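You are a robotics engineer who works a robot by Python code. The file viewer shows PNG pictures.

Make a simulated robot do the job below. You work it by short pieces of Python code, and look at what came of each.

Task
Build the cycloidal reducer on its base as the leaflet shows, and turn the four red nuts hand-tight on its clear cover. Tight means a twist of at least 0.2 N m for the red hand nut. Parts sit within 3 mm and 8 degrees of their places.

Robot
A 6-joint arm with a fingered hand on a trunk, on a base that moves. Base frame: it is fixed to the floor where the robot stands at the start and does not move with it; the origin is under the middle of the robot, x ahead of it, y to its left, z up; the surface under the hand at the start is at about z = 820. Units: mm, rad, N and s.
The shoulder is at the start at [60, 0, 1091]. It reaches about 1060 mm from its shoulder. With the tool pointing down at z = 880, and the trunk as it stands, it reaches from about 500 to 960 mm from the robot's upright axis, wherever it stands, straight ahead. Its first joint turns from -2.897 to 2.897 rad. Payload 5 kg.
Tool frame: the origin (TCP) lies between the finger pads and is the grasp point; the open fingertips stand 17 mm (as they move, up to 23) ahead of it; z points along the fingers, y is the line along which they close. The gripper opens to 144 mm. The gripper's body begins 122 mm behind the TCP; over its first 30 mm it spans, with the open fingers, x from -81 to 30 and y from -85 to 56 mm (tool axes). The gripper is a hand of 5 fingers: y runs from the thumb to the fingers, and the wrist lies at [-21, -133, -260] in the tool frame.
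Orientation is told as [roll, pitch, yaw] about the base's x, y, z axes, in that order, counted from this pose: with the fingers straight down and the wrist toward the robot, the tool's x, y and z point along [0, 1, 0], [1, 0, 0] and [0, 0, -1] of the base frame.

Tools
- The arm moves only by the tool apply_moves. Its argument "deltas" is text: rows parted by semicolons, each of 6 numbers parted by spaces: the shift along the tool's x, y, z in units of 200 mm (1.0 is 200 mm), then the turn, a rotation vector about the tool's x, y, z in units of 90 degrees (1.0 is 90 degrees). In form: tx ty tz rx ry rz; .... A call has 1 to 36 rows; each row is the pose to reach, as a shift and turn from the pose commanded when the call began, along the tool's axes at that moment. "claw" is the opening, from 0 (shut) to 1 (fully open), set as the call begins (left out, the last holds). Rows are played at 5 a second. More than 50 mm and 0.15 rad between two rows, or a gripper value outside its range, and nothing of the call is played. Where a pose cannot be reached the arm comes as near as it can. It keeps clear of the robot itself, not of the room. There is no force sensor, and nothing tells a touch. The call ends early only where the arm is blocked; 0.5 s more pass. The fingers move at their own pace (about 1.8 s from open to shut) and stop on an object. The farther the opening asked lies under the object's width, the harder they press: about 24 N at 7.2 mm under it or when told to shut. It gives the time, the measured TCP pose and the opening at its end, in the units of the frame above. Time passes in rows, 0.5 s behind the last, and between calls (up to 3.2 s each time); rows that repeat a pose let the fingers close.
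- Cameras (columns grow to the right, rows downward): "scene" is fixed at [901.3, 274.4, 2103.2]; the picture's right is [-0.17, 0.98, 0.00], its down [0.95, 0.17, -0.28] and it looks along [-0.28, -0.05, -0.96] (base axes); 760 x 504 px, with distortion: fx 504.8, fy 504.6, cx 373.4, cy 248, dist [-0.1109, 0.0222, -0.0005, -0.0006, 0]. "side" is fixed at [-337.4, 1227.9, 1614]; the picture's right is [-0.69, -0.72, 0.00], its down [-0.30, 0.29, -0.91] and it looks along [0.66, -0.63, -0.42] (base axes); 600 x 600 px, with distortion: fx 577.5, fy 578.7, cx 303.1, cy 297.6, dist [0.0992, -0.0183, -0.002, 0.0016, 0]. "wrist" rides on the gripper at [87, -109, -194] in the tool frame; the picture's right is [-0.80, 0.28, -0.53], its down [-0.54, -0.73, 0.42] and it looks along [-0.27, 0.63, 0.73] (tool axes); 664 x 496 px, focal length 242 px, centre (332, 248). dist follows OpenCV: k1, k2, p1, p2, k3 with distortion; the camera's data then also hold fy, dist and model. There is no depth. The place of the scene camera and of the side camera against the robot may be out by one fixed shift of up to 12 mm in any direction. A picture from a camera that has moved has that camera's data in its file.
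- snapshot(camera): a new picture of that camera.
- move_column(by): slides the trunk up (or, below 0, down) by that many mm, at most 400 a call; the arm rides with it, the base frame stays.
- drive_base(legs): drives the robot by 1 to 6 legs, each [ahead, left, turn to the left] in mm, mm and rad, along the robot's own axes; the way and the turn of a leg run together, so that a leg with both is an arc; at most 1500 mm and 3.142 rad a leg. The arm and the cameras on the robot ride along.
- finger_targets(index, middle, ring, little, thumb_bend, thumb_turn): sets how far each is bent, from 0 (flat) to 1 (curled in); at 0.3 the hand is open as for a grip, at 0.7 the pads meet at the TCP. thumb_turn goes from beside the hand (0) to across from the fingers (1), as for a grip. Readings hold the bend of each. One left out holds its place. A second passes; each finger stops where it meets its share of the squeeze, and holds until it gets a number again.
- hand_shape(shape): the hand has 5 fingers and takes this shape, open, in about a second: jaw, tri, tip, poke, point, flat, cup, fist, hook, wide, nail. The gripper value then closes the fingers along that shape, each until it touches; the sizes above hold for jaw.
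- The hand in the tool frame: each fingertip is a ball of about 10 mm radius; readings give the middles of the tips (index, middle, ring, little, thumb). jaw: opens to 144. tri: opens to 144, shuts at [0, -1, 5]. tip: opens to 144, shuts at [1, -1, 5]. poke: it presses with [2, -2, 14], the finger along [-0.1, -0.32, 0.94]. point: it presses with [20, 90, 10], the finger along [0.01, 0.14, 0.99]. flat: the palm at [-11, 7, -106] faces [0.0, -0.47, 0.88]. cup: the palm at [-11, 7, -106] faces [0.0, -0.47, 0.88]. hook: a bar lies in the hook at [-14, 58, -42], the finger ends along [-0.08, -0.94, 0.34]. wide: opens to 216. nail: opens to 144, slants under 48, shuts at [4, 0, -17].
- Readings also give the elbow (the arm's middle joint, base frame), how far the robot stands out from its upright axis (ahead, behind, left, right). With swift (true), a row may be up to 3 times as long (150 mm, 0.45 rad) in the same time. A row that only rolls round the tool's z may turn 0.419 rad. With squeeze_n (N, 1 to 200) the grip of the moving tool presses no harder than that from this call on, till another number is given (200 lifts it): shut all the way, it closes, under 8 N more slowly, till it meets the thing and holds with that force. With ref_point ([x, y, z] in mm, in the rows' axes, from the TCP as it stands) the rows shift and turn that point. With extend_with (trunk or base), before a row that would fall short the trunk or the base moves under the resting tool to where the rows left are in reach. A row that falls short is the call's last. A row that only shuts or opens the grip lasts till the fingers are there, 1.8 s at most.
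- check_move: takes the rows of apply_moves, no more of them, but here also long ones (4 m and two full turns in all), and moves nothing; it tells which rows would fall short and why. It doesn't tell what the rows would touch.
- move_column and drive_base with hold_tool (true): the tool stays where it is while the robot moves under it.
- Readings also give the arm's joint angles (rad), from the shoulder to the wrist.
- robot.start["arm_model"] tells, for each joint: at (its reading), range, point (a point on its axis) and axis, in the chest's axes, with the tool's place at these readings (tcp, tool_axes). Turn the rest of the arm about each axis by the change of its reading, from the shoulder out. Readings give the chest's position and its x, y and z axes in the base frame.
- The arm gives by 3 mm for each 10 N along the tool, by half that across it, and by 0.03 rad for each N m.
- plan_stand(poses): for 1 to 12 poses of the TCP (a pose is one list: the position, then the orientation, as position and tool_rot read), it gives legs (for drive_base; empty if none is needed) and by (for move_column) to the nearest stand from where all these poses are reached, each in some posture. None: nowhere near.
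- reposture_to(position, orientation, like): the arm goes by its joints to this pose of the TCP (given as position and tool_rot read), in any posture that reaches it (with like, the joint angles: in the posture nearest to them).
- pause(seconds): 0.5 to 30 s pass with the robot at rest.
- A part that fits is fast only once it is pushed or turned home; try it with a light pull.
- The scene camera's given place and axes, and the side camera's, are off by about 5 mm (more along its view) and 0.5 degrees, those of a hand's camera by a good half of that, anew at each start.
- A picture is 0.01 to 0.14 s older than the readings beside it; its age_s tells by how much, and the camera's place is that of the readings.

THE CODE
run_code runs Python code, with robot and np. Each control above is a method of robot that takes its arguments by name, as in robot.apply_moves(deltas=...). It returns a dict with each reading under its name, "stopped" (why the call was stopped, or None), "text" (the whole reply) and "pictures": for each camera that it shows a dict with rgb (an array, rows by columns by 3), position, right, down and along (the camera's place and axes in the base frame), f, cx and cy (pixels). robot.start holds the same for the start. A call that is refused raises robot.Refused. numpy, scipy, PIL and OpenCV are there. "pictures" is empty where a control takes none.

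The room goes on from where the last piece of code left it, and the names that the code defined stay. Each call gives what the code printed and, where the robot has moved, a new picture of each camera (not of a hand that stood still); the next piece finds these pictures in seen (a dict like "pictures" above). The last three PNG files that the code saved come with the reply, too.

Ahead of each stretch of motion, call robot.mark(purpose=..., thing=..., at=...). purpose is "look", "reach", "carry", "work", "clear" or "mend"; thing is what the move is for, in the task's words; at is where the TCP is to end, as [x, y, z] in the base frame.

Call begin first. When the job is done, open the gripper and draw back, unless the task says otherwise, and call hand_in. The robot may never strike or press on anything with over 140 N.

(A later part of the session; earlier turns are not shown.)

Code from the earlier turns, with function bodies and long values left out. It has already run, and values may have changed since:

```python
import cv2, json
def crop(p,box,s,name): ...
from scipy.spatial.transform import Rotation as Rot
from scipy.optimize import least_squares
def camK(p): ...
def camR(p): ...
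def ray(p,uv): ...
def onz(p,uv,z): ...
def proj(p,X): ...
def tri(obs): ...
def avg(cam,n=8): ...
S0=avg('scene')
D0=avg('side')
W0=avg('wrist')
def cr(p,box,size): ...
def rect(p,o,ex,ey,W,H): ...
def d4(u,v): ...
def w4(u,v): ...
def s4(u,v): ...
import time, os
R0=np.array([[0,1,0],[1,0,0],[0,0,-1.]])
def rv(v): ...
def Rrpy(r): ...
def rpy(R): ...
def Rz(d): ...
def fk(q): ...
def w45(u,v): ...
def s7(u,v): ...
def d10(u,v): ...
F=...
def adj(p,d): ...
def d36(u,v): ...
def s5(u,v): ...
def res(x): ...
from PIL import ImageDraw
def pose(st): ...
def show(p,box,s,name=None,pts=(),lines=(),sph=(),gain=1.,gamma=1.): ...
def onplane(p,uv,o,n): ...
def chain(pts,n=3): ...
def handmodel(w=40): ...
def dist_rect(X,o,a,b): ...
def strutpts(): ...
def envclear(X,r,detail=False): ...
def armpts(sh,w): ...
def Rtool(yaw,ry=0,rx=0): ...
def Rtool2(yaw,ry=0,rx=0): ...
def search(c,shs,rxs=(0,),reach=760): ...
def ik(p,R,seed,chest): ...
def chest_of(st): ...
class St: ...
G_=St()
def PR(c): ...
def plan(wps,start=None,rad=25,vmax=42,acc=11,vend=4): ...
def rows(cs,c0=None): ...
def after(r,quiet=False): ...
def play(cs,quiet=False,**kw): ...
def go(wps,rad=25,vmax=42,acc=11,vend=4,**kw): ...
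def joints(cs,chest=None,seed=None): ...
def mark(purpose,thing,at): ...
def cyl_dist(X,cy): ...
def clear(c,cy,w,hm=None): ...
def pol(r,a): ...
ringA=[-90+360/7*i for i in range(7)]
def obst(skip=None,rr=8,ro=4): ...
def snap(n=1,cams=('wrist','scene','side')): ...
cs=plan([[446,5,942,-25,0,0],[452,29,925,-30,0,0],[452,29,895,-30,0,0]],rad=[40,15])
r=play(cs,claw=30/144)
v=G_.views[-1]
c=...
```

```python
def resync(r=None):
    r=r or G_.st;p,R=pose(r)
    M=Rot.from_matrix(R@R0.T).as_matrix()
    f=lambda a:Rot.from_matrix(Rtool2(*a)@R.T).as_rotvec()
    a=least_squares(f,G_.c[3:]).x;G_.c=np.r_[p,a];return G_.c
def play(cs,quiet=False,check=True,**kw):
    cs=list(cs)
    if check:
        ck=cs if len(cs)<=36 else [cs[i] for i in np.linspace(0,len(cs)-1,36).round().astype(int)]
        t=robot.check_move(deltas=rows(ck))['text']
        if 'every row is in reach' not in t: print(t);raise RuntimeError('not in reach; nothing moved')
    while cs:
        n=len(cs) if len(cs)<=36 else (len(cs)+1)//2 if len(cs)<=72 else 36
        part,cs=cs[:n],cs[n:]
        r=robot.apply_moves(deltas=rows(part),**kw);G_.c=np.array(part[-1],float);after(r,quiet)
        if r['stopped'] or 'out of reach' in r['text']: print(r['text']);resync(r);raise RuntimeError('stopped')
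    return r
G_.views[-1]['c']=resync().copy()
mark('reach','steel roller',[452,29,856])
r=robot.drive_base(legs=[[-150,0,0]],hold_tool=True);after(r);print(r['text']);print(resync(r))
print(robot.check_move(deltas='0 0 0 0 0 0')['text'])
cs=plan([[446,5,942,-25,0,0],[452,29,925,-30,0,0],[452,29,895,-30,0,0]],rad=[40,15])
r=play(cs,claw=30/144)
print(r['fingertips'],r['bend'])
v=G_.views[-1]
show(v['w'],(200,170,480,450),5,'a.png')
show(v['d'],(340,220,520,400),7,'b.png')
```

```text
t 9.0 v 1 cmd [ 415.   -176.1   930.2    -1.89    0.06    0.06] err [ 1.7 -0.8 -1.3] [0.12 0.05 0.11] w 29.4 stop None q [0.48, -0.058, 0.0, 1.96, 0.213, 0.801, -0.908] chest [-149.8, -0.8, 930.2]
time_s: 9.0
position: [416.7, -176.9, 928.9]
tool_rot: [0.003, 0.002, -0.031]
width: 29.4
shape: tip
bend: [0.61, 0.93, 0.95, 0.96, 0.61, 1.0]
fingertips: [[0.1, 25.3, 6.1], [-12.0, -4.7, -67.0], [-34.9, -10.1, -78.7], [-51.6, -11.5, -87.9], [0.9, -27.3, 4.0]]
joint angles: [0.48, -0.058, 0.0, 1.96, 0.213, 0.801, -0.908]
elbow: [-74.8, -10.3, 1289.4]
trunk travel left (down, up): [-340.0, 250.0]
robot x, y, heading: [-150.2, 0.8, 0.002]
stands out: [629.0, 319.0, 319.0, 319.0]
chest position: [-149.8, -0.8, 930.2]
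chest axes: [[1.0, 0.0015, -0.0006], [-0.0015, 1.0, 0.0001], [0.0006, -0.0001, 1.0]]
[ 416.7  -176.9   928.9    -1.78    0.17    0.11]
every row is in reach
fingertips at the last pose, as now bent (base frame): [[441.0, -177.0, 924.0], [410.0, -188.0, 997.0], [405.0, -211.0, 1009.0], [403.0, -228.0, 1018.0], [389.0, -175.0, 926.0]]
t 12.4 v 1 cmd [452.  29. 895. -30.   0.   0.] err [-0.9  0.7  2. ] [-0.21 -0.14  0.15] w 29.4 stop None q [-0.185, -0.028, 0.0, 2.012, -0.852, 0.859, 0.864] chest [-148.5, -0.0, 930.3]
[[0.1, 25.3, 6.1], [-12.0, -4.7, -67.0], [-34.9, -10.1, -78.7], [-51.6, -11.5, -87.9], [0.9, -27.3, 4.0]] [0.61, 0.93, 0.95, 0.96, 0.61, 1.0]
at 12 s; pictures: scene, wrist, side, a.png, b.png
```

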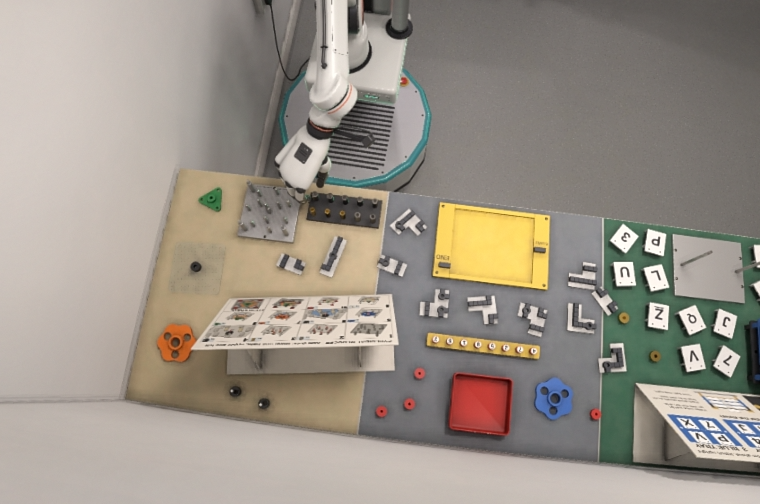

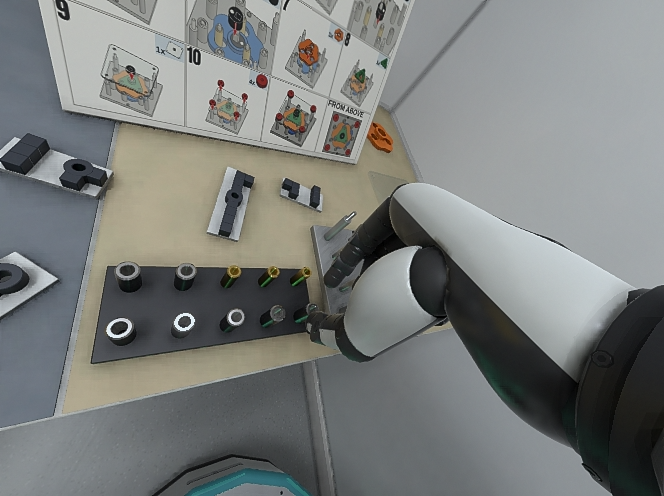

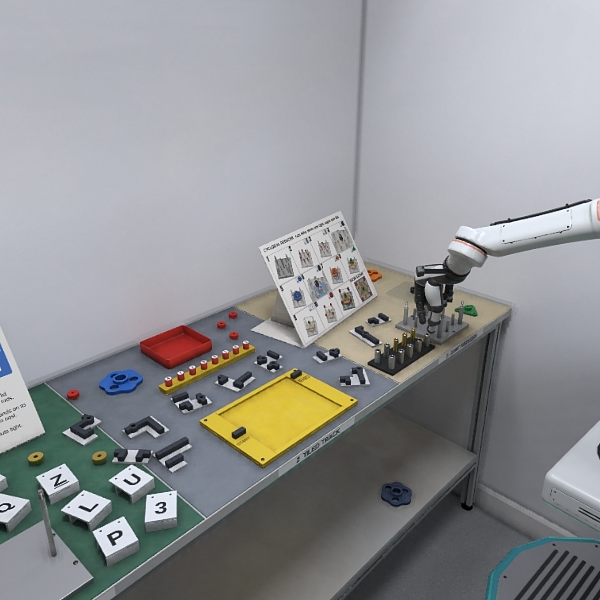

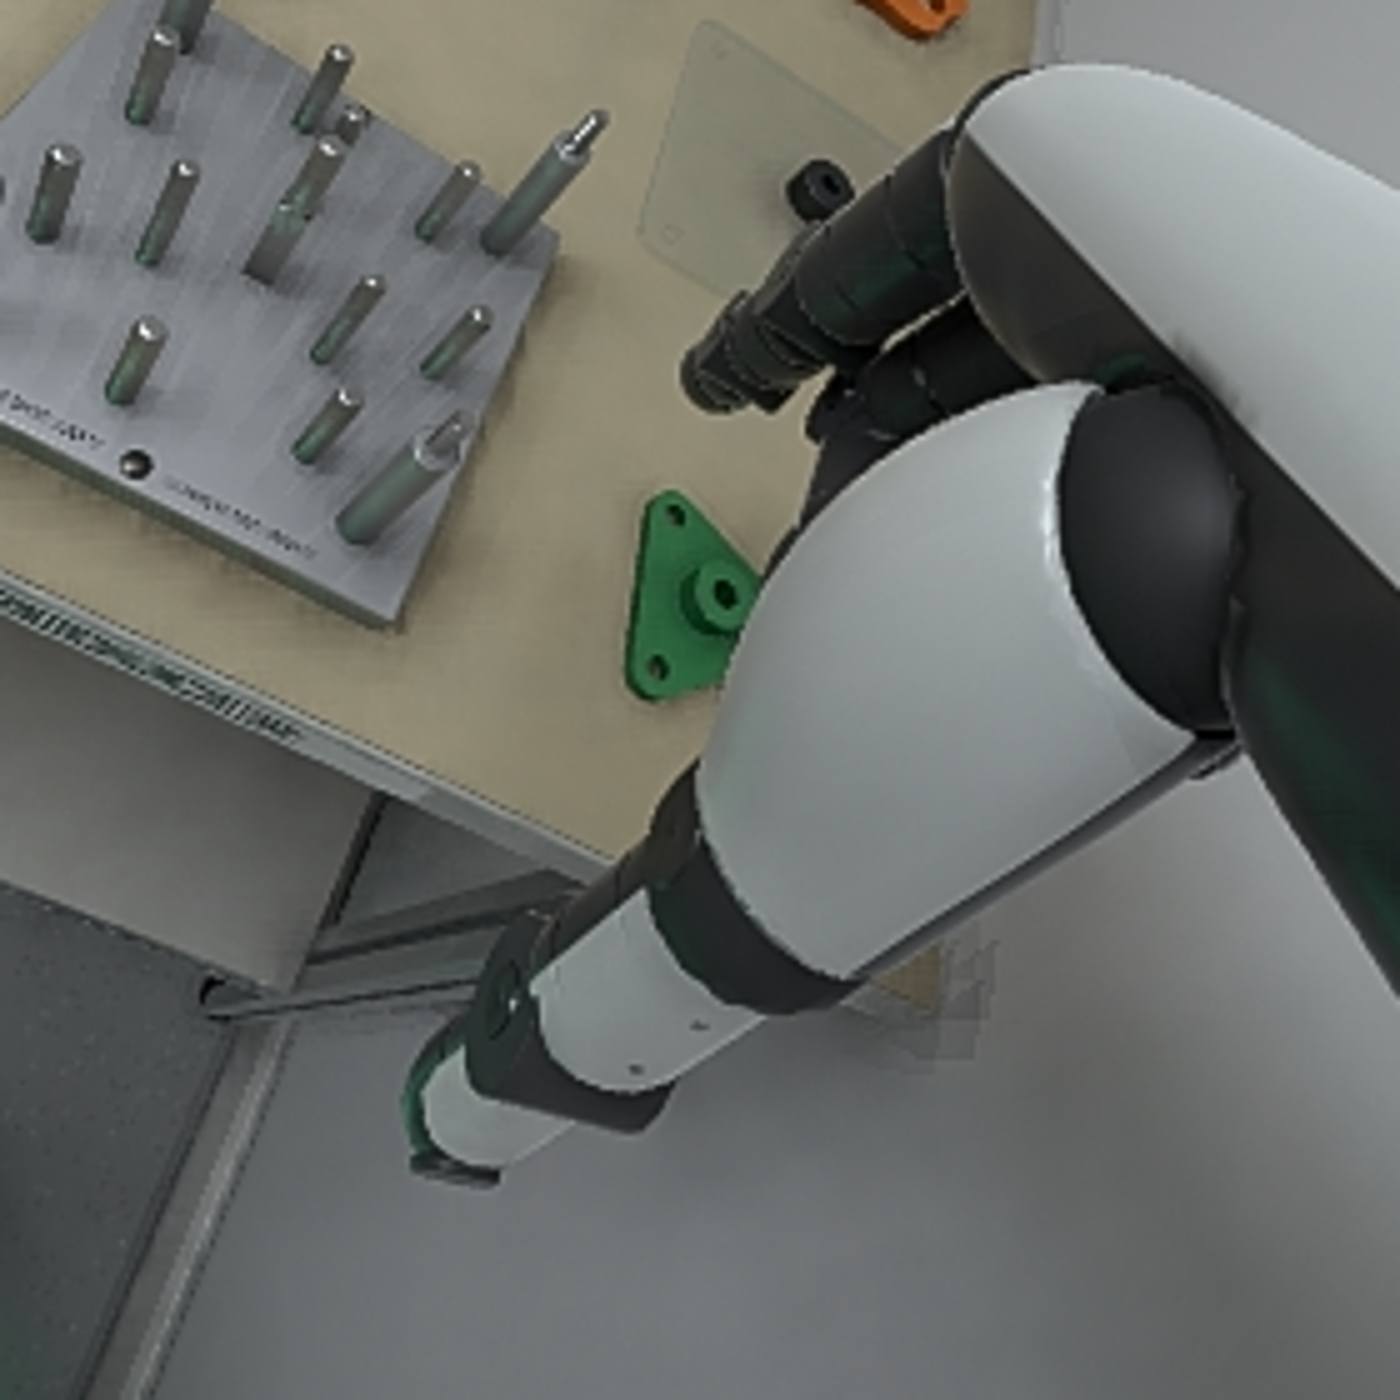

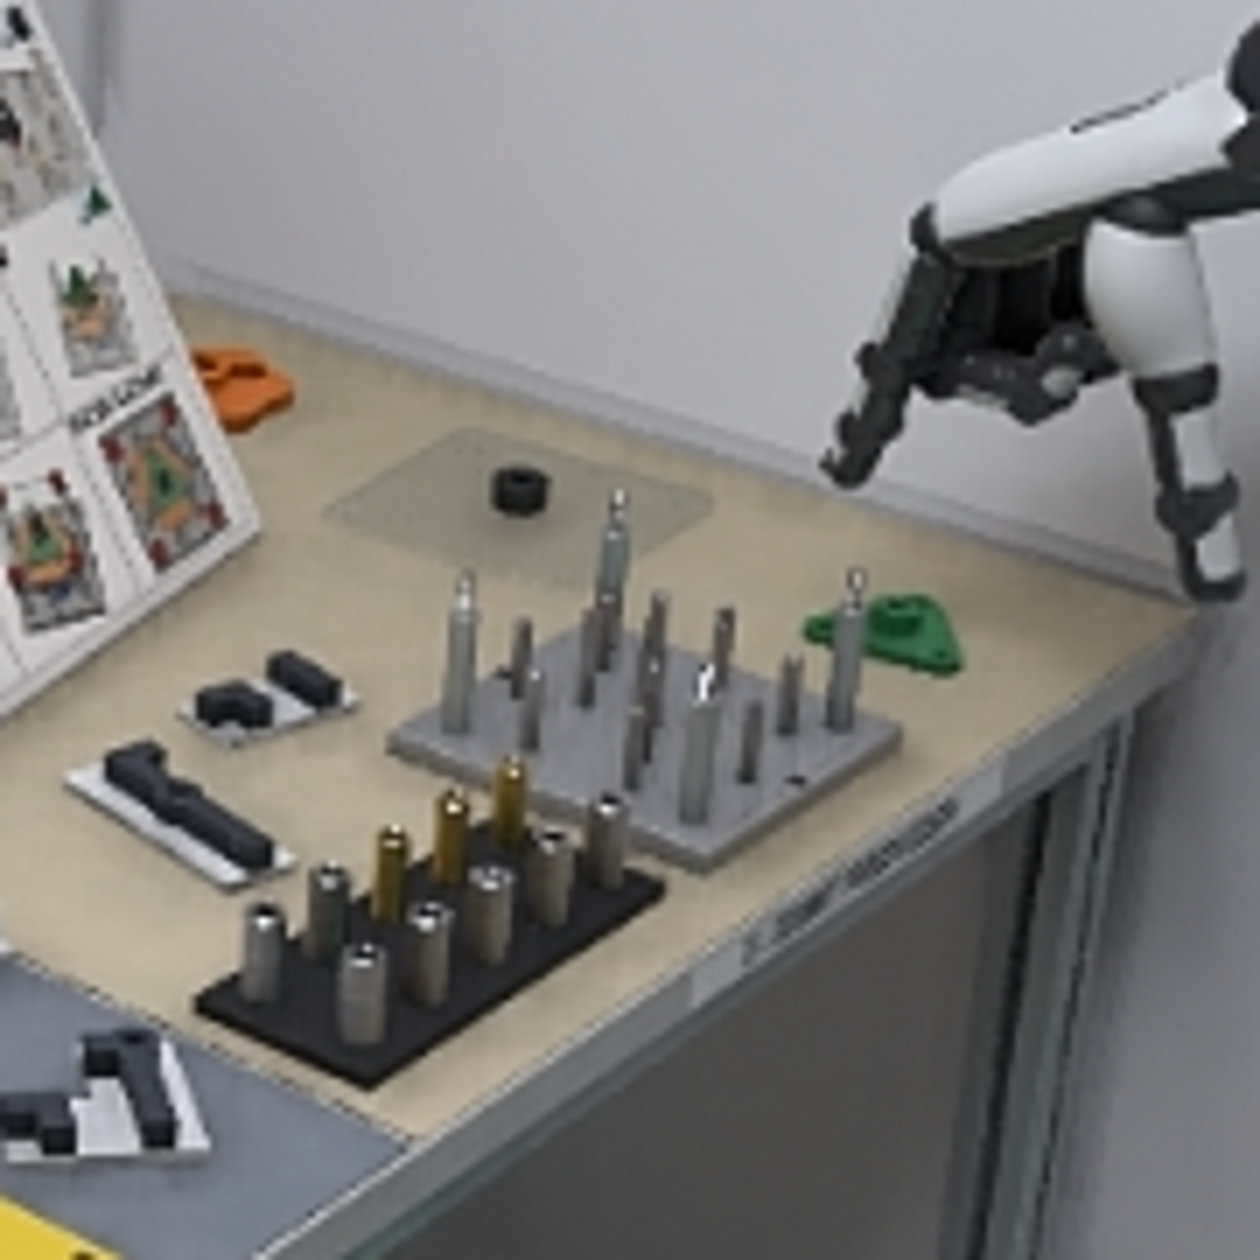

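```python
G_.views[1]['c']=np.array([413.2,-191.3,930.3,0,0,0])
v=snap(4)
def handeye(v):
    p,R=pose(v['st']);w=v['w'];return (w['position']-p)@R, camR(w)@R
for u in G_.views: print(handeye(u)[0],handeye(u)[1].round(4).tolist())
show(v['w'],(80,200,380,380),5,'a.png')
show(v['d'],(340,220,520,400),7,'b.png')
show(v['w'],(270,230,390,370),10,'c.png',gamma=.7)
```

```text
[  86.81 -107.92 -195.21] [[-0.7959, 0.2848, -0.5342], [-0.5428, -0.7266, 0.4213], [-0.2681, 0.6253, 0.7328]]
[  87.81 -108.02 -193.11] [[-0.7959, 0.2846, -0.5344], [-0.543, -0.726, 0.422], [-0.2678, 0.6261, 0.7323]]
[  86.9  -107.32 -192.2 ] [[-0.7962, 0.2839, -0.5343], [-0.5425, -0.7258, 0.4229], [-0.2678, 0.6265, 0.7319]]
at 12 s; pictures: a.png, b.png, c.png
```

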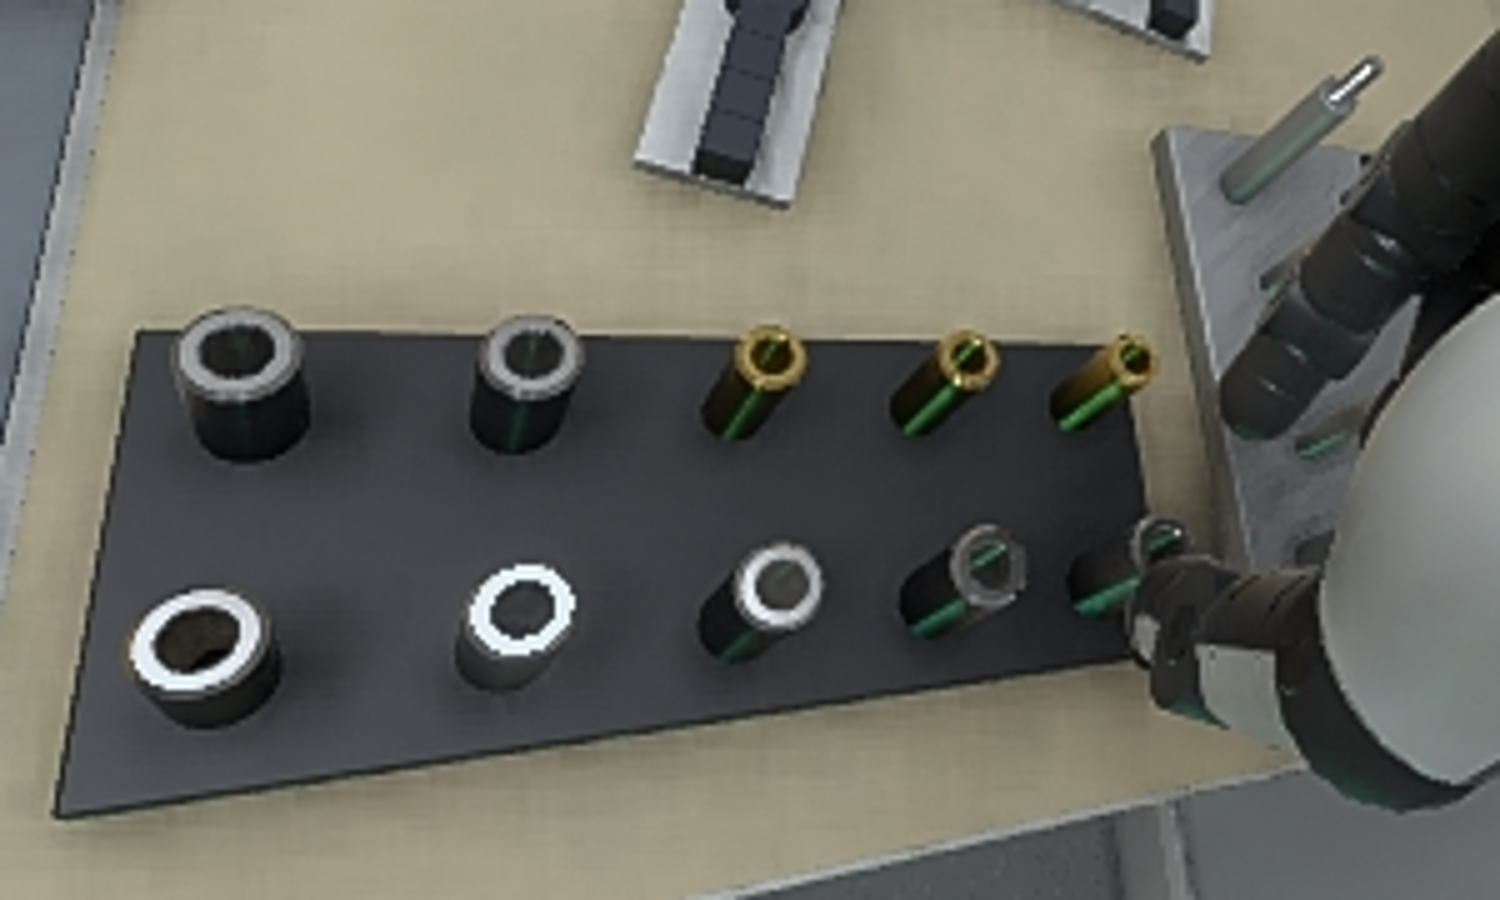

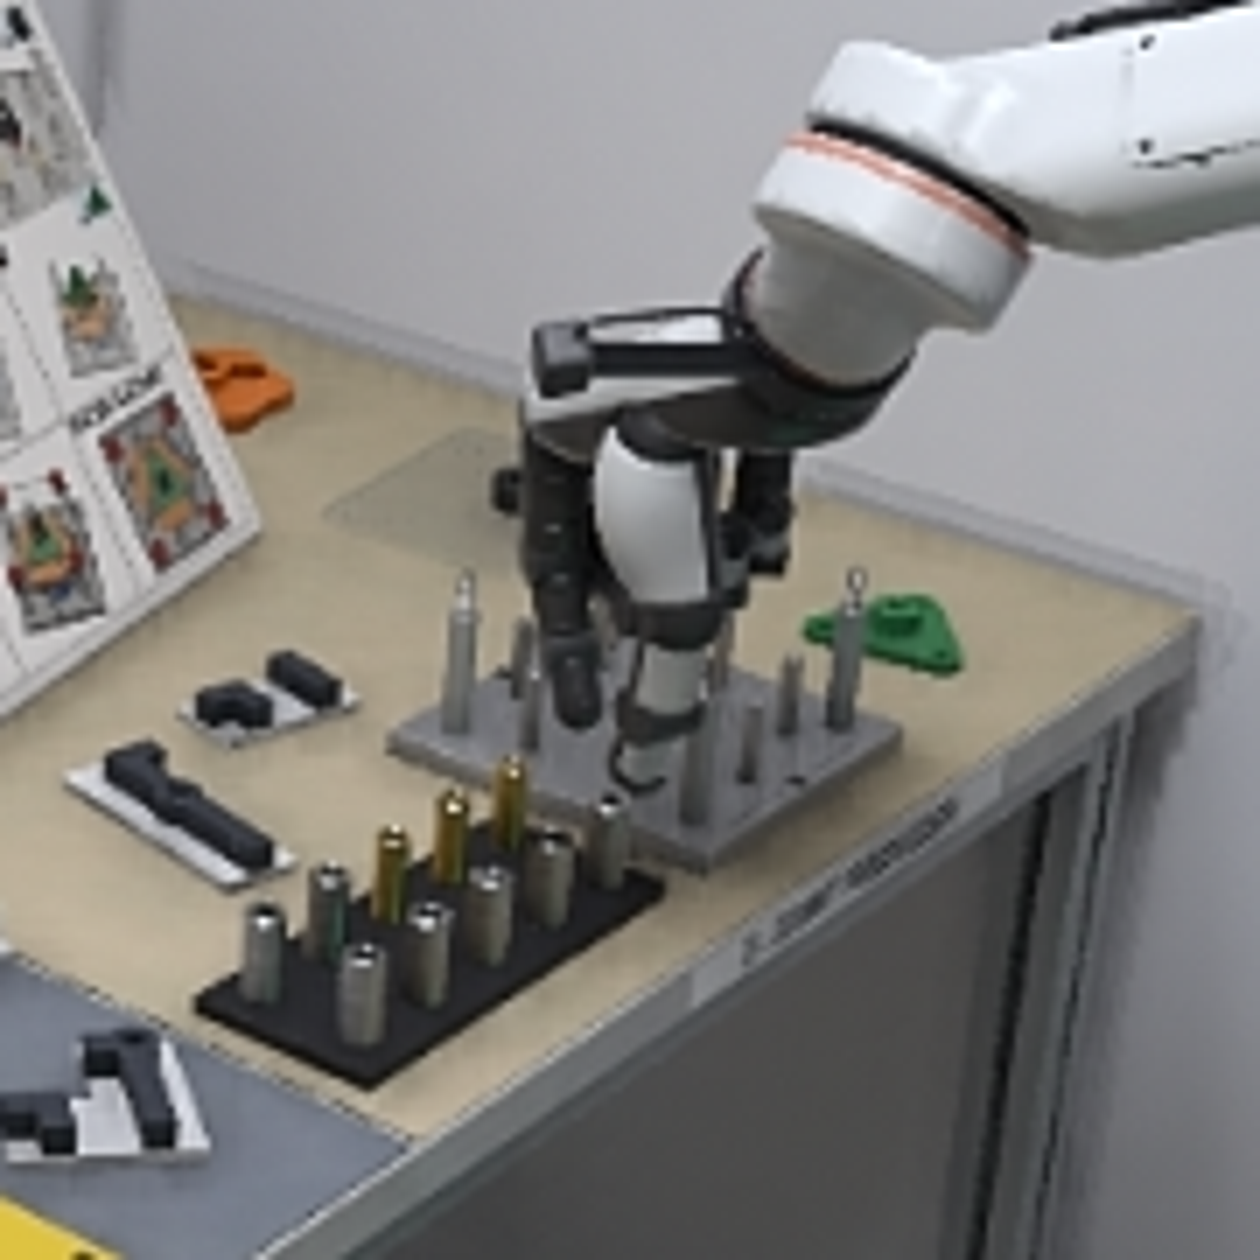

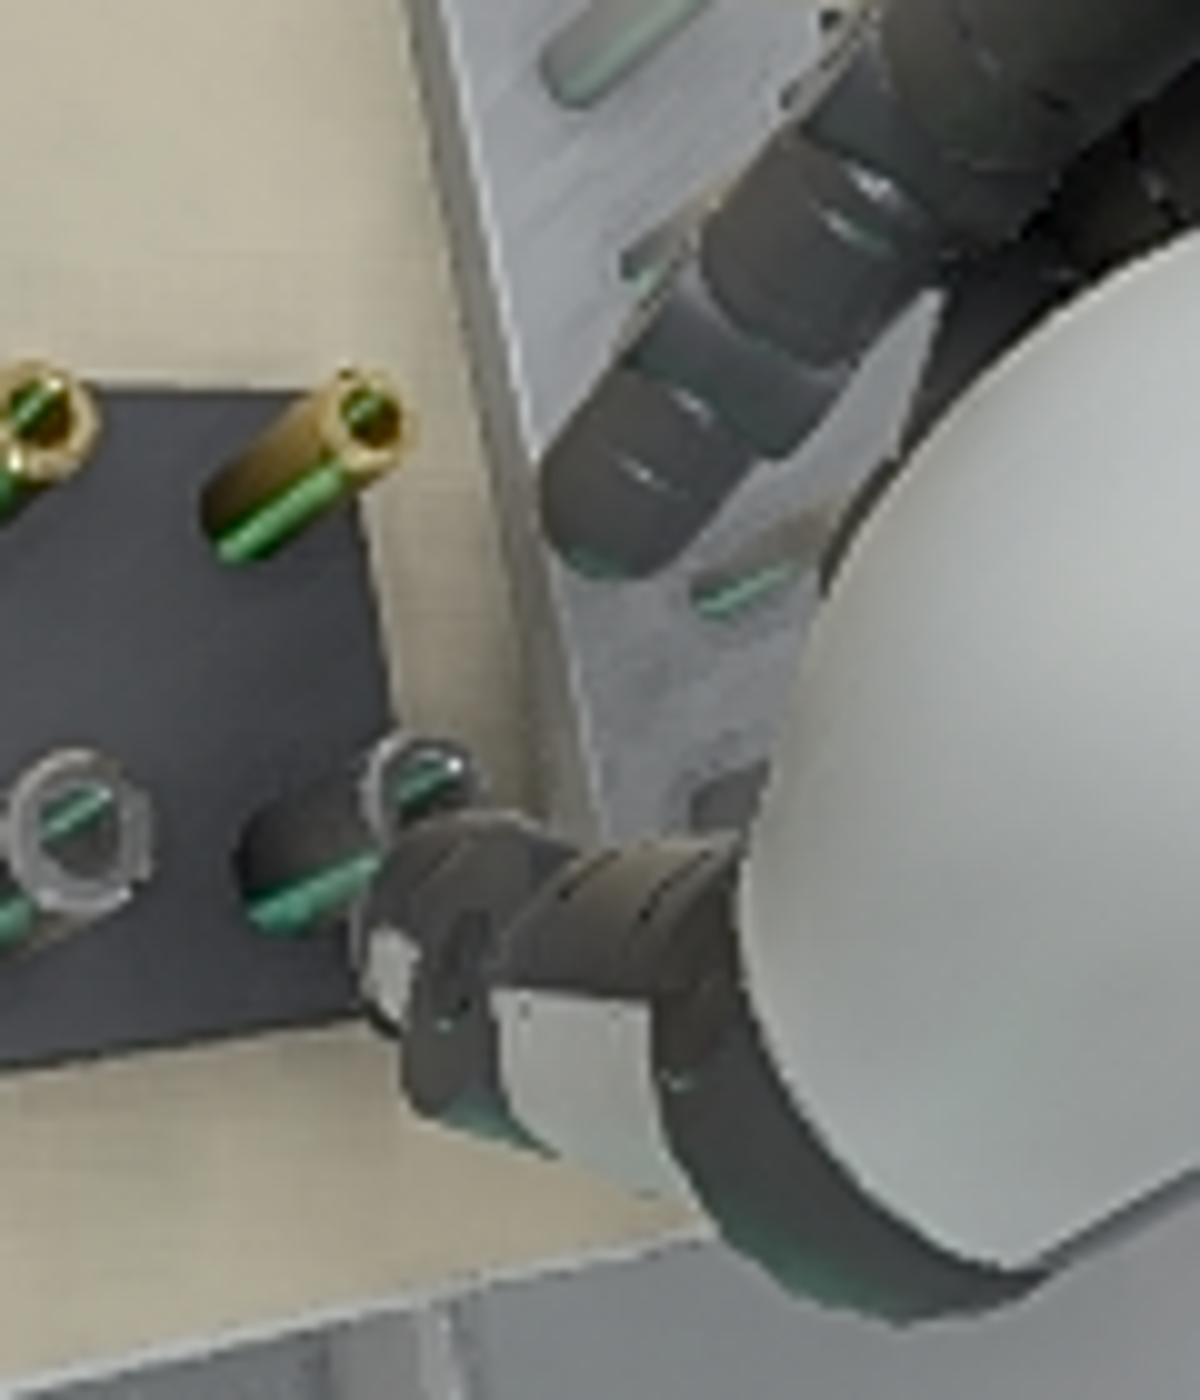

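```python
def w35(u,v): return (u/3.5-.5,v/3.5-.5)
def w5(u,v): return (80+u/5-.5,200+v/5-.5)
OB={k:{0:F[k][0]} for k in F}
for k,u in dict(r0=(471,646),r1=(323,565),r2=(160,474),b0=(569,568),b1=(440,490),b2=(300,407),r5=(144,312),kNR=(496,782),kFR=(647,637),cNL=(568,824),cNR=(976,1030),cFL=(803,571),cFR=(1093,766),sN=(795,919),pNL=(686,694),pFL=(866,501),pFR=(1116,679),pNR=(1021,889),green=(1208,1011)).items(): OB.setdefault(k,{})[1]=w35(*u)
for k,u in dict(r0=(1161,546),r1=(988,566),r2=(778,586),r3=(522,609),r4=(199,638),b0=(1132,361),b1=(969,359),b2=(773,356),r5=(532,353),r6=(238,350),cFL=(1165,128),pFL=(1370,65)).items(): OB.setdefault(k,{})[2]=w5(*u)
OB['kNR'][0]=w45(660,549);OB['kFR'][0]=w45(797,389)
for k,o in OB.items():
    if len(o)>1: print(k,*tri([(G_.views[i]['w'],np.array(u)) for i,u in o.items()]))
```

```text
cNL [436.42 -15.04 822.09] [array([-0.8,  0. ]), array([1.2, 0. ])]
cNR [ 449.66 -169.18  810.96] [array([-0.1, -0.1]), array([0.1, 0.2])]
cFL [583.73  -8.12 828.54] [array([-0.7,  0.6]), array([0.2, 0.2]), array([ 0.1, -1.2])]
cFR [ 592.35 -160.02  824.21] [array([-0.3, -0.3]), array([0.4, 0.3])]
sN [446.74 -89.76 822.43] [array([-0.3, -0.1]), array([0.4, 0.2])]
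r0 [452.91  27.95 859.83] [array([-0.4,  0.3]), array([ 0.5, -0.2]), array([-0. , -0.2])]
r1 [450.39  66.95 859.98] [array([-0.8,  0.4]), array([ 0.5, -0.1]), array([ 0.1, -0.7])]
r2 [448.29 106.24 860.39] [array([-0.8,  0.5]), array([ 0.4, -0.2]), array([ 0.2, -0.9])]
r3 [445.79 145.13 862.18] [array([-0.5,  0.2]), array([ 0.2, -0.7])]
r4 [443.48 183.53 863.83] [array([-0.5,  0.2]), array([ 0.3, -0.7])]
b0 [495.64  29.73 859.99] [array([-0.8,  0.4]), array([0.6, 0.1]), array([ 0.1, -0.7])]
b1 [493.19  68.91 860.93] [array([-0.7,  0.4]), array([ 0.6, -0. ]), array([ 0.1, -0.6])]
b2 [491.23 108.02 860.9 ] [array([-0.6,  0.6]), array([ 0.6, -0.3]), array([-0.1, -0.6])]
r5 [489.03 147.51 861.37] [array([-0.6,  0.5]), array([ 0.6, -0.2]), array([-0. , -0.6])]
r6 [486.19 185.86 864.11] [array([-0.5,  0.3]), array([ 0.2, -0.9])]
green [ 505.45 -256.04  828.2 ] [array([0.1, 0.1]), array([-0.1, -0.2])]
pNL [455.8  -33.27 895.21] [array([-0.7, -0.1]), array([1.1, 0.2])]
pNR [ 465.39 -145.74  888.37] [array([-0.4, -0.4]), array([0.5, 0.5])]
pFL [565.56 -27.9  897.38] [array([-0.7,  0. ]), array([0.6, 0.6]), array([ 0.1, -0.6])]
pFR [ 581.77 -139.97  886.63] [array([-0.3, -0.2]), array([0.4, 0.3])]
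kNR [437.63   9.74 819.96] [array([ 1., -0.]), array([-0.7,  0.1])]
kFR [516.94  14.48 820.13] [array([0.4, 0.1]), array([-0.3, -0.1])]
at 12 s; pictures: none, as the robot has not moved
```

```python
from scipy.ndimage import map_coordinates, gaussian_filter
import scipy.sparse as sp
HANDPOLY=np.array([(664,286),(600,284),(428,179),(392,186),(385,196),(350,228),(333,252),(320,270),(320,290),(301,313),(299,337),(310,347),(343,365),(366,368),(438,329),(477,392),(537,438),(572,453),(610,496),(664,496)])
OPENPOLY=np.array([(340,316),(275,383),(277,413),(307,413),(378,365)])
def handmask(v):
    m=np.zeros((496,664),np.uint8);cv2.fillPoly(m,[HANDPOLY],1)
    w=v['st']['width']
    if w>34:
        th=proj(v['w'],pose(v['st'])[0]+pose(v['st'])[1]@np.array(v['st']['fingertips'][4]))
        cv2.line(m,tuple(int(a) for a in th),(365,325),1,44)
        th=proj(v['w'],pose(v['st'])[0]+pose(v['st'])[1]@np.array(v['st']['fingertips'][0]))
        cv2.line(m,tuple(int(a) for a in th),(400,212),1,34)
    for pl in v.get('mask',[]): cv2.fillPoly(m,[np.array(pl,np.int32)],1)
    return m
M=dict(bx=515.,by=-87.,ba=2.8,bz=828.,bh=76.,ringR=56.,ringr=4.,ringh=35.,outR=31.,outr=3.5,outh=42.,ps=56.5,pr=6.,ph=54.,sr=3.5,sh=69.,scr=70.,scrr=4.,
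       kx=472.,ky=108.,ka=2.9,kz=823.,khx=40.,khy=99.,rr=8.5,rh=37.,ri=5.,br=6.5,bhh=37.,bi=4.,bt=8.)
SL=['r0','r1','r2','r3','r4','r5','r6','b0','b1','b2']
for k in SL:
    X=tri([(G_.views[i]['w'],np.array(u)) for i,u in OB[k].items()])[0];M[k+'x']=X[0];M[k+'y']=X[1]
M['r3x'],M['r3y']=446.3,146.;M['r4x'],M['r4y']=444.,185.5;M['r6x'],M['r6y']=487.,187.5
def bpt(M,u,v):
    a=np.radians(M['ba']);return np.array([M['bx']+u*np.cos(a)-v*np.sin(a),M['by']+u*np.sin(a)+v*np.cos(a)])
def bpol(M,r,a): return bpt(M,r*np.cos(np.radians(a)),r*np.sin(np.radians(a)))
def kpt(M,u,v):
    a=np.radians(M['ka']);return np.array([M['kx']+u*np.cos(a)-v*np.sin(a),M['ky']+u*np.sin(a)+v*np.cos(a)])
POSTS=[(1,1),(-1,1),(-1,-1),(1,-1)]
def prims(M,state):
    """name -> ('cyl',x,y,r,z0,z1) | ('circ',x,y,r,z) | ('line',A,B)"""
    o={};z=M['bz']
    for i in range(7):
        c=bpol(M,M['ringR'],ringA[i])
        if i in state['ring']: o['ringS%d'%i]=('cyl',*c,M['rr'],z,z+M['rh'])
        else: o['ring%d'%i]=('cyl',*c,M['ringr'],z,z+M['ringh'])
    for i in range(3):
        c=bpol(M,M['outR'],120*i)
        if i in state['out']: o['outS%d'%i]=('cyl',*c,M['br'],z,z+M['bhh'])
        else: o['out%d'%i]=('cyl',*c,M['outr'],z,z+M['outh'])
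    o['xctr']=('cyl',M['bx'],M['by'],6,z,z+62)
    for i,(a,b) in enumerate(POSTS):
        c=bpt(M,a*M['ps'],b*M['ps']);o['post%d'%i]=('cyl',*c,M['pr'],z,z+M['ph']);o['stud%d'%i]=('cyl',*c,M['sr'],z+M['ph'],z+M['sh'])
        a2,b2=POSTS[(i+1)%4]
        o['bedge%d'%i]=('line',np.r_[bpt(M,a*M['bh'],b*M['bh']),z],np.r_[bpt(M,a2*M['bh'],b2*M['bh']),z])
        o['kedge%d'%i]=('line',np.r_[kpt(M,a*M['khx'],b*M['khy']),M['kz']],np.r_[kpt(M,a2*M['khx'],b2*M['khy']),M['kz']])
    for s in(1,-1): o['screw%d'%s]=('circ',*bpt(M,s*M['scr'],0),M['scrr'],z)
    for k in state['rack']:
        r,h,ri=(M['rr'],M['rh'],M['ri']) if k[0]=='r' else (M['br'],M['bhh'],M['bi'])
        o['S'+k]=('cyl',M[k+'x'],M[k+'y'],r,M['kz'],M['kz']+h);o['T'+k]=('circ',M[k+'x'],M[k+'y'],ri,M['kz']+h)
    for k,e in state.get('extra',{}).items(): o[k]=e
    return o
def samp(name,pr,C):
    """3D sample points and second points (tangent) on the visible outline"""
    if pr[0]=='line':
        t=np.linspace(.04,.96,24)[:,None];X=pr[1]*(1-t)+pr[2]*t;return X,np.tile(pr[2]-pr[1],(len(X),1))
    if pr[0]=='circ':
        t=np.linspace(0,2*np.pi,14,endpoint=False);return np.c_[pr[1]+pr[3]*np.cos(t),pr[2]+pr[3]*np.sin(t),t*0+pr[4]],np.c_[-np.sin(t),np.cos(t),0*t]
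    _,x,y,r,z0,z1=pr;a0=np.arctan2(C[1]-y,C[0]-x);D=np.hypot(C[0]-x,C[1]-y);da=np.arccos(min(r/D,1))
    zs=np.linspace(z0+2,z1-3,8 if z1-z0>20 else 3);X=[];T=[]
    for s in(1,-1):
        X.append(np.c_[zs*0+x+r*np.cos(a0+s*da),zs*0+y+r*np.sin(a0+s*da),zs]);T.append(np.tile([0,0,1.],(len(zs),1)))
    if not name.startswith('stud'):
        t=a0+np.linspace(-.8,.8,5 if r>5 else 3)*da;X.append(np.c_[x+r*np.cos(t),y+r*np.sin(t),t*0+z0]);T.append(np.c_[-np.sin(t),np.cos(t),0*t])
    if not name.startswith(('post','outS')):
        t=a0+np.pi+np.linspace(-.8,.8,5 if r>5 else 3)*(np.pi-da);ch=.5 if r>5 else .8
        X.append(np.c_[x+(r-ch*.3)*np.cos(t),y+(r-ch*.3)*np.sin(t),t*0+z1-ch*.3]);T.append(np.c_[-np.sin(t),np.cos(t),0*t])
    return np.vstack(X),np.vstack(T)
def occluded(X,C,pm,skip,margin=1.5,behind=False):
    bad=np.zeros(len(X),bool)
    for k,pr in pm.items():
        if pr[0]!='cyl' or k in skip: continue
        _,x,y,r,z0,z1=pr
        zs=np.linspace(z0,z1+margin,10)
        t=(zs[None]-C[2])/(X[:,2:3]-C[2]);px=C[0]+t*(X[:,0:1]-C[0]);py=C[1]+t*(X[:,1:2]-C[1])
        hit=(np.hypot(px-x,py-y)<r+margin+1)
        if not behind: hit&=t<1.0
        bad|=hit.any(1)
    return bad
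def edges(img,uv,n,rng=2.,thr=5.):
    s=np.arange(-rng-.5,rng+.51,.125);tg=np.c_[-n[:,1],n[:,0]];prof=0
    for o,wt in((-.7,.3),(0,.4),(.7,.3)):
        xy=uv[:,None]+s[None,:,None]*n[:,None]+o*tg[:,None]
        prof=prof+wt*np.stack([map_coordinates(img[c],[xy[...,1],xy[...,0]],order=3,mode='nearest',prefilter=False) for c in range(3)],-1)
    g=np.sqrt(((prof[:,8:]-prof[:,:-8])**2).mean(-1));s=s[4:-4]
    sc=g*np.exp(-.5*(s/(rng*.8))**2);pk=np.zeros_like(g,bool);pk[:,1:-1]=(g[:,1:-1]>=g[:,:-2])&(g[:,1:-1]>g[:,2:])
    j=np.clip((sc*pk).argmax(1),1,len(s)-2);i=np.arange(len(j));a,b,c=g[i,j-1],g[i,j],g[i,j+1]
    off=s[j]+.125*.5*(a-c)/np.minimum(a-2*b+c,-1e-9)
    return uv+off[:,None]*n,b,pk[i,j]&(b>thr)
from scipy.ndimage import spline_filter
def prep(pic):
    if 'sp' not in pic: pic['sp']=[spline_filter(gaussian_filter(pic['rgb'][...,c].astype(float),.5),3) for c in range(3)]
    return pic['sp']
HE0=np.array([87.1,-108.,-193.7]);HR0=Rot.from_matrix([handeye(u)[1].T for u in G_.views]).mean().as_matrix().T
def camof(v,he,d):
    p,R=pose(v['st']);R2=rv(d[3:6])@R;C=p+d[:3]+R2@(HE0+he[:3]);A=HR0@rv(he[3:6]).T@R2.T
    return dict(position=C,right=A[0],down=A[1],along=A[2],f=242.3,cx=331.5+he[6],cy=247.5+he[7],rgb=v['w']['rgb'])
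def measure(v,cam,pm,rng=2.,use=None):
    img=prep(v['w']);mk=handmask(v);C=cam['position'];out=[]
    for k,pr in pm.items():
        if k[0]=='x' or (use and not k.startswith(use)): continue
        X,T=samp(k,pr,C);uv=proj(cam,X);t=proj(cam,X+.2*T/np.linalg.norm(T,axis=1,keepdims=True))-uv;t/=np.linalg.norm(t,axis=1,keepdims=True);n=np.c_[-t[:,1],t[:,0]]
        ok=(uv[:,0]>4)&(uv[:,0]<659)&(uv[:,1]>4)&(uv[:,1]<491)&((X-C)@cam['along']>20)
        ok[ok]&=mk[uv[ok,1].round().astype(int),uv[ok,0].round().astype(int)]==0
        skip={k,k.replace('stud','post'),k.replace('post','stud'),'S'+k[1:]}
        ok&=~occluded(X,C,pm,skip,behind=pr[0]=='cyl')
        if not ok.any(): continue
        idx=np.where(ok)[0];e,g,good=edges(img,uv[idx],n[idx],rng)
        if good.any(): out.append((k,idx[good],e[good],n[idx][good],np.minimum(g[good]/25,1)))
    return out
def eres(cam,pm,ms):
    if not ms: return np.zeros(0)
    X=np.vstack([samp(k,pm[k],cam['position'])[0][i] for k,i,e,n,w in ms]);e=np.vstack([m[2] for m in ms]);n=np.vstack([m[3] for m in ms]);w=np.hstack([m[4] for m in ms])
    return ((proj(cam,X)-e)*n).sum(1)*w
def overlay(v,cam,pm,box,s,name,ms=None,gamma=1.):
    im=show(cam,box,s,gamma=gamma);d=ImageDraw.Draw(im)
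    for k,pr in pm.items():
        if k[0]=='x': continue
        for u in (proj(cam,samp(k,pr,cam['position'])[0])+.5-box[:2])*s: d.ellipse([u[0]-1,u[1]-1,u[0]+1,u[1]+1],fill=(255,0,0))
    for m in ms or []:
        for u in (m[2]+.5-box[:2])*s: d.ellipse([u[0]-1,u[1]-1,u[0]+1,u[1]+1],fill=(0,255,255))
    if name: im.save(name)
    return im
STATE=dict(ring=set(),out=set(),rack=list(SL))
import copy
for u in G_.views: u['state']=copy.deepcopy(STATE);u['dp']=np.zeros(6)
HE=np.zeros(8)
# start from a point adjustment
pn=[k for k in OB if len(OB[k])>1]
def pres(x):
    he=x[:8];X=x[26:].reshape(-1,3);r=[]
    cams=[camof(G_.views[i],he,x[8+6*i:14+6*i]) for i in range(3)]
    for j,k in enumerate(pn):
        for i,u in OB[k].items(): r+=list((proj(cams[i],X[j])-u)/.35)
    r+=list(he[:3]/2)+list(he[3:6]/.004)+list(he[6:]/.4)
    for i in range(3): r+=list(x[8+6*i:11+6*i]/.7)+list(x[11+6*i:14+6*i]/.001)
    for g in(['r0','r1','r2','r3','r4','r5','r6'],['b0','b1','b2'],['cNL','cNR','cFL','cFR','sN'],['pNL','pNR','pFL','pFR'],['kNR','kFR']):
        z=np.array([X[pn.index(k),2] for k in g]);r+=list((z-z.mean())/.1)
    return np.array(r)
s=least_squares(pres,np.r_[np.zeros(26),np.array([tri([(G_.views[i]['w'],np.array(u)) for i,u in OB[k].items()])[0] for k in pn]).ravel()],loss='soft_l1')
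print(np.sqrt(np.mean(s.fun**2)),s.x[:3],np.degrees(s.x[3:6]),s.x[6:8]);XP=dict(zip(pn,s.x[26:].reshape(-1,3)))
HE=s.x[:8].copy()
for i in range(3): G_.views[i]['dp']=s.x[8+6*i:14+6*i].copy();print(G_.views[i]['dp'][:3],np.degrees(G_.views[i]['dp'][3:]))
for k in pn: print(k,XP[k])
```

```text
0.4868295685788541 [ 0.64 -0.36  0.  ] [ 0.24 -0.1  -0.08] [0.07 0.06]
[-0.23  0.43 -0.12] [-0.    0.01 -0.04]
[ 0.06 -0.5  -0.17] [-0.01  0.01  0.02]
[0.17 0.04 0.3 ] [-0.   -0.01  0.02]
cNL [432.22 -17.08 826.19]
cNR [ 441.32 -167.43  826.19]
cFL [582.6   -8.74 826.19]
cFR [ 587.59 -160.48  826.19]
sN [442.8  -90.93 826.19]
r0 [451.33  27.33 858.05]
r1 [448.78  66.66 858.03]
r2 [446.8  106.33 858.03]
r3 [444.39 146.09 858.04]
r4 [442.43 185.68 858.05]
b0 [494.12  29.28 858.31]
b1 [492.03  68.83 858.33]
b2 [490.05 108.23 858.31]
r5 [488.19 148.43 858.04]
r6 [486.11 188.12 858.05]
green [ 497.96 -253.19  836.9 ]
pNL [452.98 -34.26 895.98]
pNR [ 458.98 -145.18  895.98]
pFL [564.53 -28.27 895.99]
pFR [ 569.88 -139.45  895.97]
kNR [434.37   8.13 821.43]
kFR [513.11  12.65 821.43]
at 12 s; pictures: none, as the robot has not moved
```

```python
M.update(bx=511.3,by=-87.5,ba=2.9,bz=826.,bh=75.5,ps=56.,kx=468.6,ky=107.5,kz=822.,ph=55,sh=70,rh=36.,bhh=36.3,khx=39.5,khy=100.5)
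for k in SL: M[k+'x'],M[k+'y']=XP[k][:2]
def bundle(vids,free,iters=3,rngs=(2.5,1.8,1.3),fit_he=True,pri={},sp_=.6,sr_=.0008):
    global HE
    free=list(free);nf=len(free)
    for it in range(iters):
        MS={i:measure(G_.views[i],camof(G_.views[i],HE,G_.views[i]['dp']),prims(M,G_.views[i]['state']),rngs[min(it,len(rngs)-1)]) for i in vids}
        for gn in range(3):
            x0=np.r_[[M[k] for k in free],HE]
            def rview(i,x,dp,pm=None):
                v=G_.views[i]
                if pm is None: m=dict(M);m.update(zip(free,x[:nf]));pm=prims(m,v['state'])
                return eres(camof(v,x[nf:],dp),pm,MS[i])/.3
            N=len(x0)+6*len(vids);H=np.zeros((N,N));g=np.zeros(N);tot=[]
            eps=np.r_[np.full(nf,1e-3),[1e-3]*3,[1e-5]*3,1e-3,1e-3];ed=np.r_[[1e-3]*3,[1e-5]*3]
            for a,i in enumerate(vids):
                dp=G_.views[i]['dp'];pm0=prims(M,G_.views[i]['state']);r=rview(i,x0,dp,pm0);tot.append(r)
                J=[(rview(i,x0+eps[j]*np.eye(len(x0))[j],dp,None if j<nf else pm0)-r)/eps[j] for j in range(len(x0))]+[(rview(i,x0,dp+ed[j]*np.eye(6)[j],pm0)-r)/ed[j] for j in range(6)]
                J=np.array(J).T;w=.35/(1+(r/1.2)**2);ix=np.r_[np.arange(len(x0)),len(x0)+6*a+np.arange(6)]
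                H[np.ix_(ix,ix)]+=J.T@(J*w[:,None]);g[ix]+=J.T@(w*r)
                s=np.r_[[sp_]*3,[sr_]*3];jx=ix[-6:];H[jx,jx]+=1/s**2;g[jx]+=dp/s**2
                for nm,(ox,oy,oz),uv in G_.views[i].get('pts',[]): pass
            s=np.r_[[1.7]*3,[.003]*3,.3,.3] if fit_he else np.full(8,1e-7);jx=np.arange(nf,nf+8);H[jx,jx]+=1/s**2;g[jx]+=(HE/s**2 if fit_he else 0)
            for j,k in enumerate(free):
                H[j,j]+=1/9.
                if k in pri: H[j,j]+=1/pri[k][1]**2;g[j]+=(M[k]-pri[k][0])/pri[k][1]**2
            dx=-np.linalg.solve(H,g)
            for j,k in enumerate(free): M[k]+=dx[j]
            HE=HE+dx[nf:nf+8]
            for a,i in enumerate(vids): G_.views[i]['dp']=G_.views[i]['dp']+dx[len(x0)+6*a:len(x0)+6*a+6]
    sd=np.sqrt(np.diag(np.linalg.inv(H)))
    print('n',[len(r) for r in tot],'med px',[round(float(np.median(np.abs(r))*.3),2) for r in tot])
    print(' '.join('%s=%.2f(%.2f)'%(k,M[k],sd[j]) for j,k in enumerate(free)))
    print('HE',HE[:3],np.degrees(HE[3:6]),HE[6:],'sd',sd[nf:nf+3],np.degrees(sd[nf+3:nf+6]))
    for i in vids: print(i,G_.views[i]['dp'][:3],np.degrees(G_.views[i]['dp'][3:]))
    return MS
t0=time.time()
MS=bundle([0,1,2],list(M));print(time.time()-t0)
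def vcam(i): return camof(G_.views[i],HE,G_.views[i]['dp'])
def vpm(i): return prims(M,G_.views[i]['state'])
overlay(G_.views[1],vcam(1),vpm(1),(150,130,330,305),8,'a.png',MS[1])
overlay(G_.views[2],vcam(2),vpm(2),(85,205,365,370),5.5,'b.png',MS[2])
overlay(G_.views[1],vcam(1),vpm(1),(0,70,190,230),8,'c.png',MS[1])
```

```text
n [890, 736, 442] med px [0.11, 0.1, 0.12]
bx=511.17(0.76) by=-86.94(0.76) ba=2.97(0.14) bz=827.24(1.46) bh=75.13(0.20) ringR=55.77(0.16) ringr=3.86(0.05) ringh=30.12(0.54) outR=29.87(0.12) outr=3.37(0.09) outh=39.54(0.66) ps=55.72(0.14) pr=5.78(0.06) ph=54.78(3.00) sr=2.97(0.10) sh=70.35(0.47) scr=69.43(0.26) scrr=3.86(0.13) kx=467.34(0.74) ky=107.12(0.78) ka=3.06(0.15) kz=825.16(1.45) khx=39.43(0.13) khy=99.13(0.38) rr=7.81(0.04) rh=34.32(0.23) ri=4.46(0.04) br=6.33(0.05) bhh=34.34(0.25) bi=3.80(0.06) bt=8.00(3.00) r0x=450.29(0.74) r0y=27.37(0.73) r1x=448.23(0.73) r1y=67.16(0.73) r2x=446.19(0.75) r2y=106.79(0.75) r3x=444.09(0.78) r3y=146.43(0.79) r4x=442.05(0.81) r4y=186.13(0.84) r5x=487.81(0.76) r5y=148.67(0.77) r6x=485.80(0.79) r6y=188.36(0.82) b0x=494.05(0.71) b0y=29.65(0.71) b1x=491.95(0.71) b1y=69.36(0.71) b2x=489.88(0.73) b2y=109.01(0.73)
HE [ 0.35 -0.45  0.01] [ 0.2   0.1  -0.03] [ 0.17 -0.13] sd [0.9  0.95 1.38] [0.08 0.07 0.13]
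0 [-0.09  0.06 -0.15] [-0.    0.01  0.  ]
1 [-0.03 -0.16 -0.26] [ 0.01  0.01 -0.01]
2 [0.13 0.09 0.4 ] [-0.   -0.    0.02]
10.22982144355774
at 12 s; pictures: a.png, b.png, c.png
```

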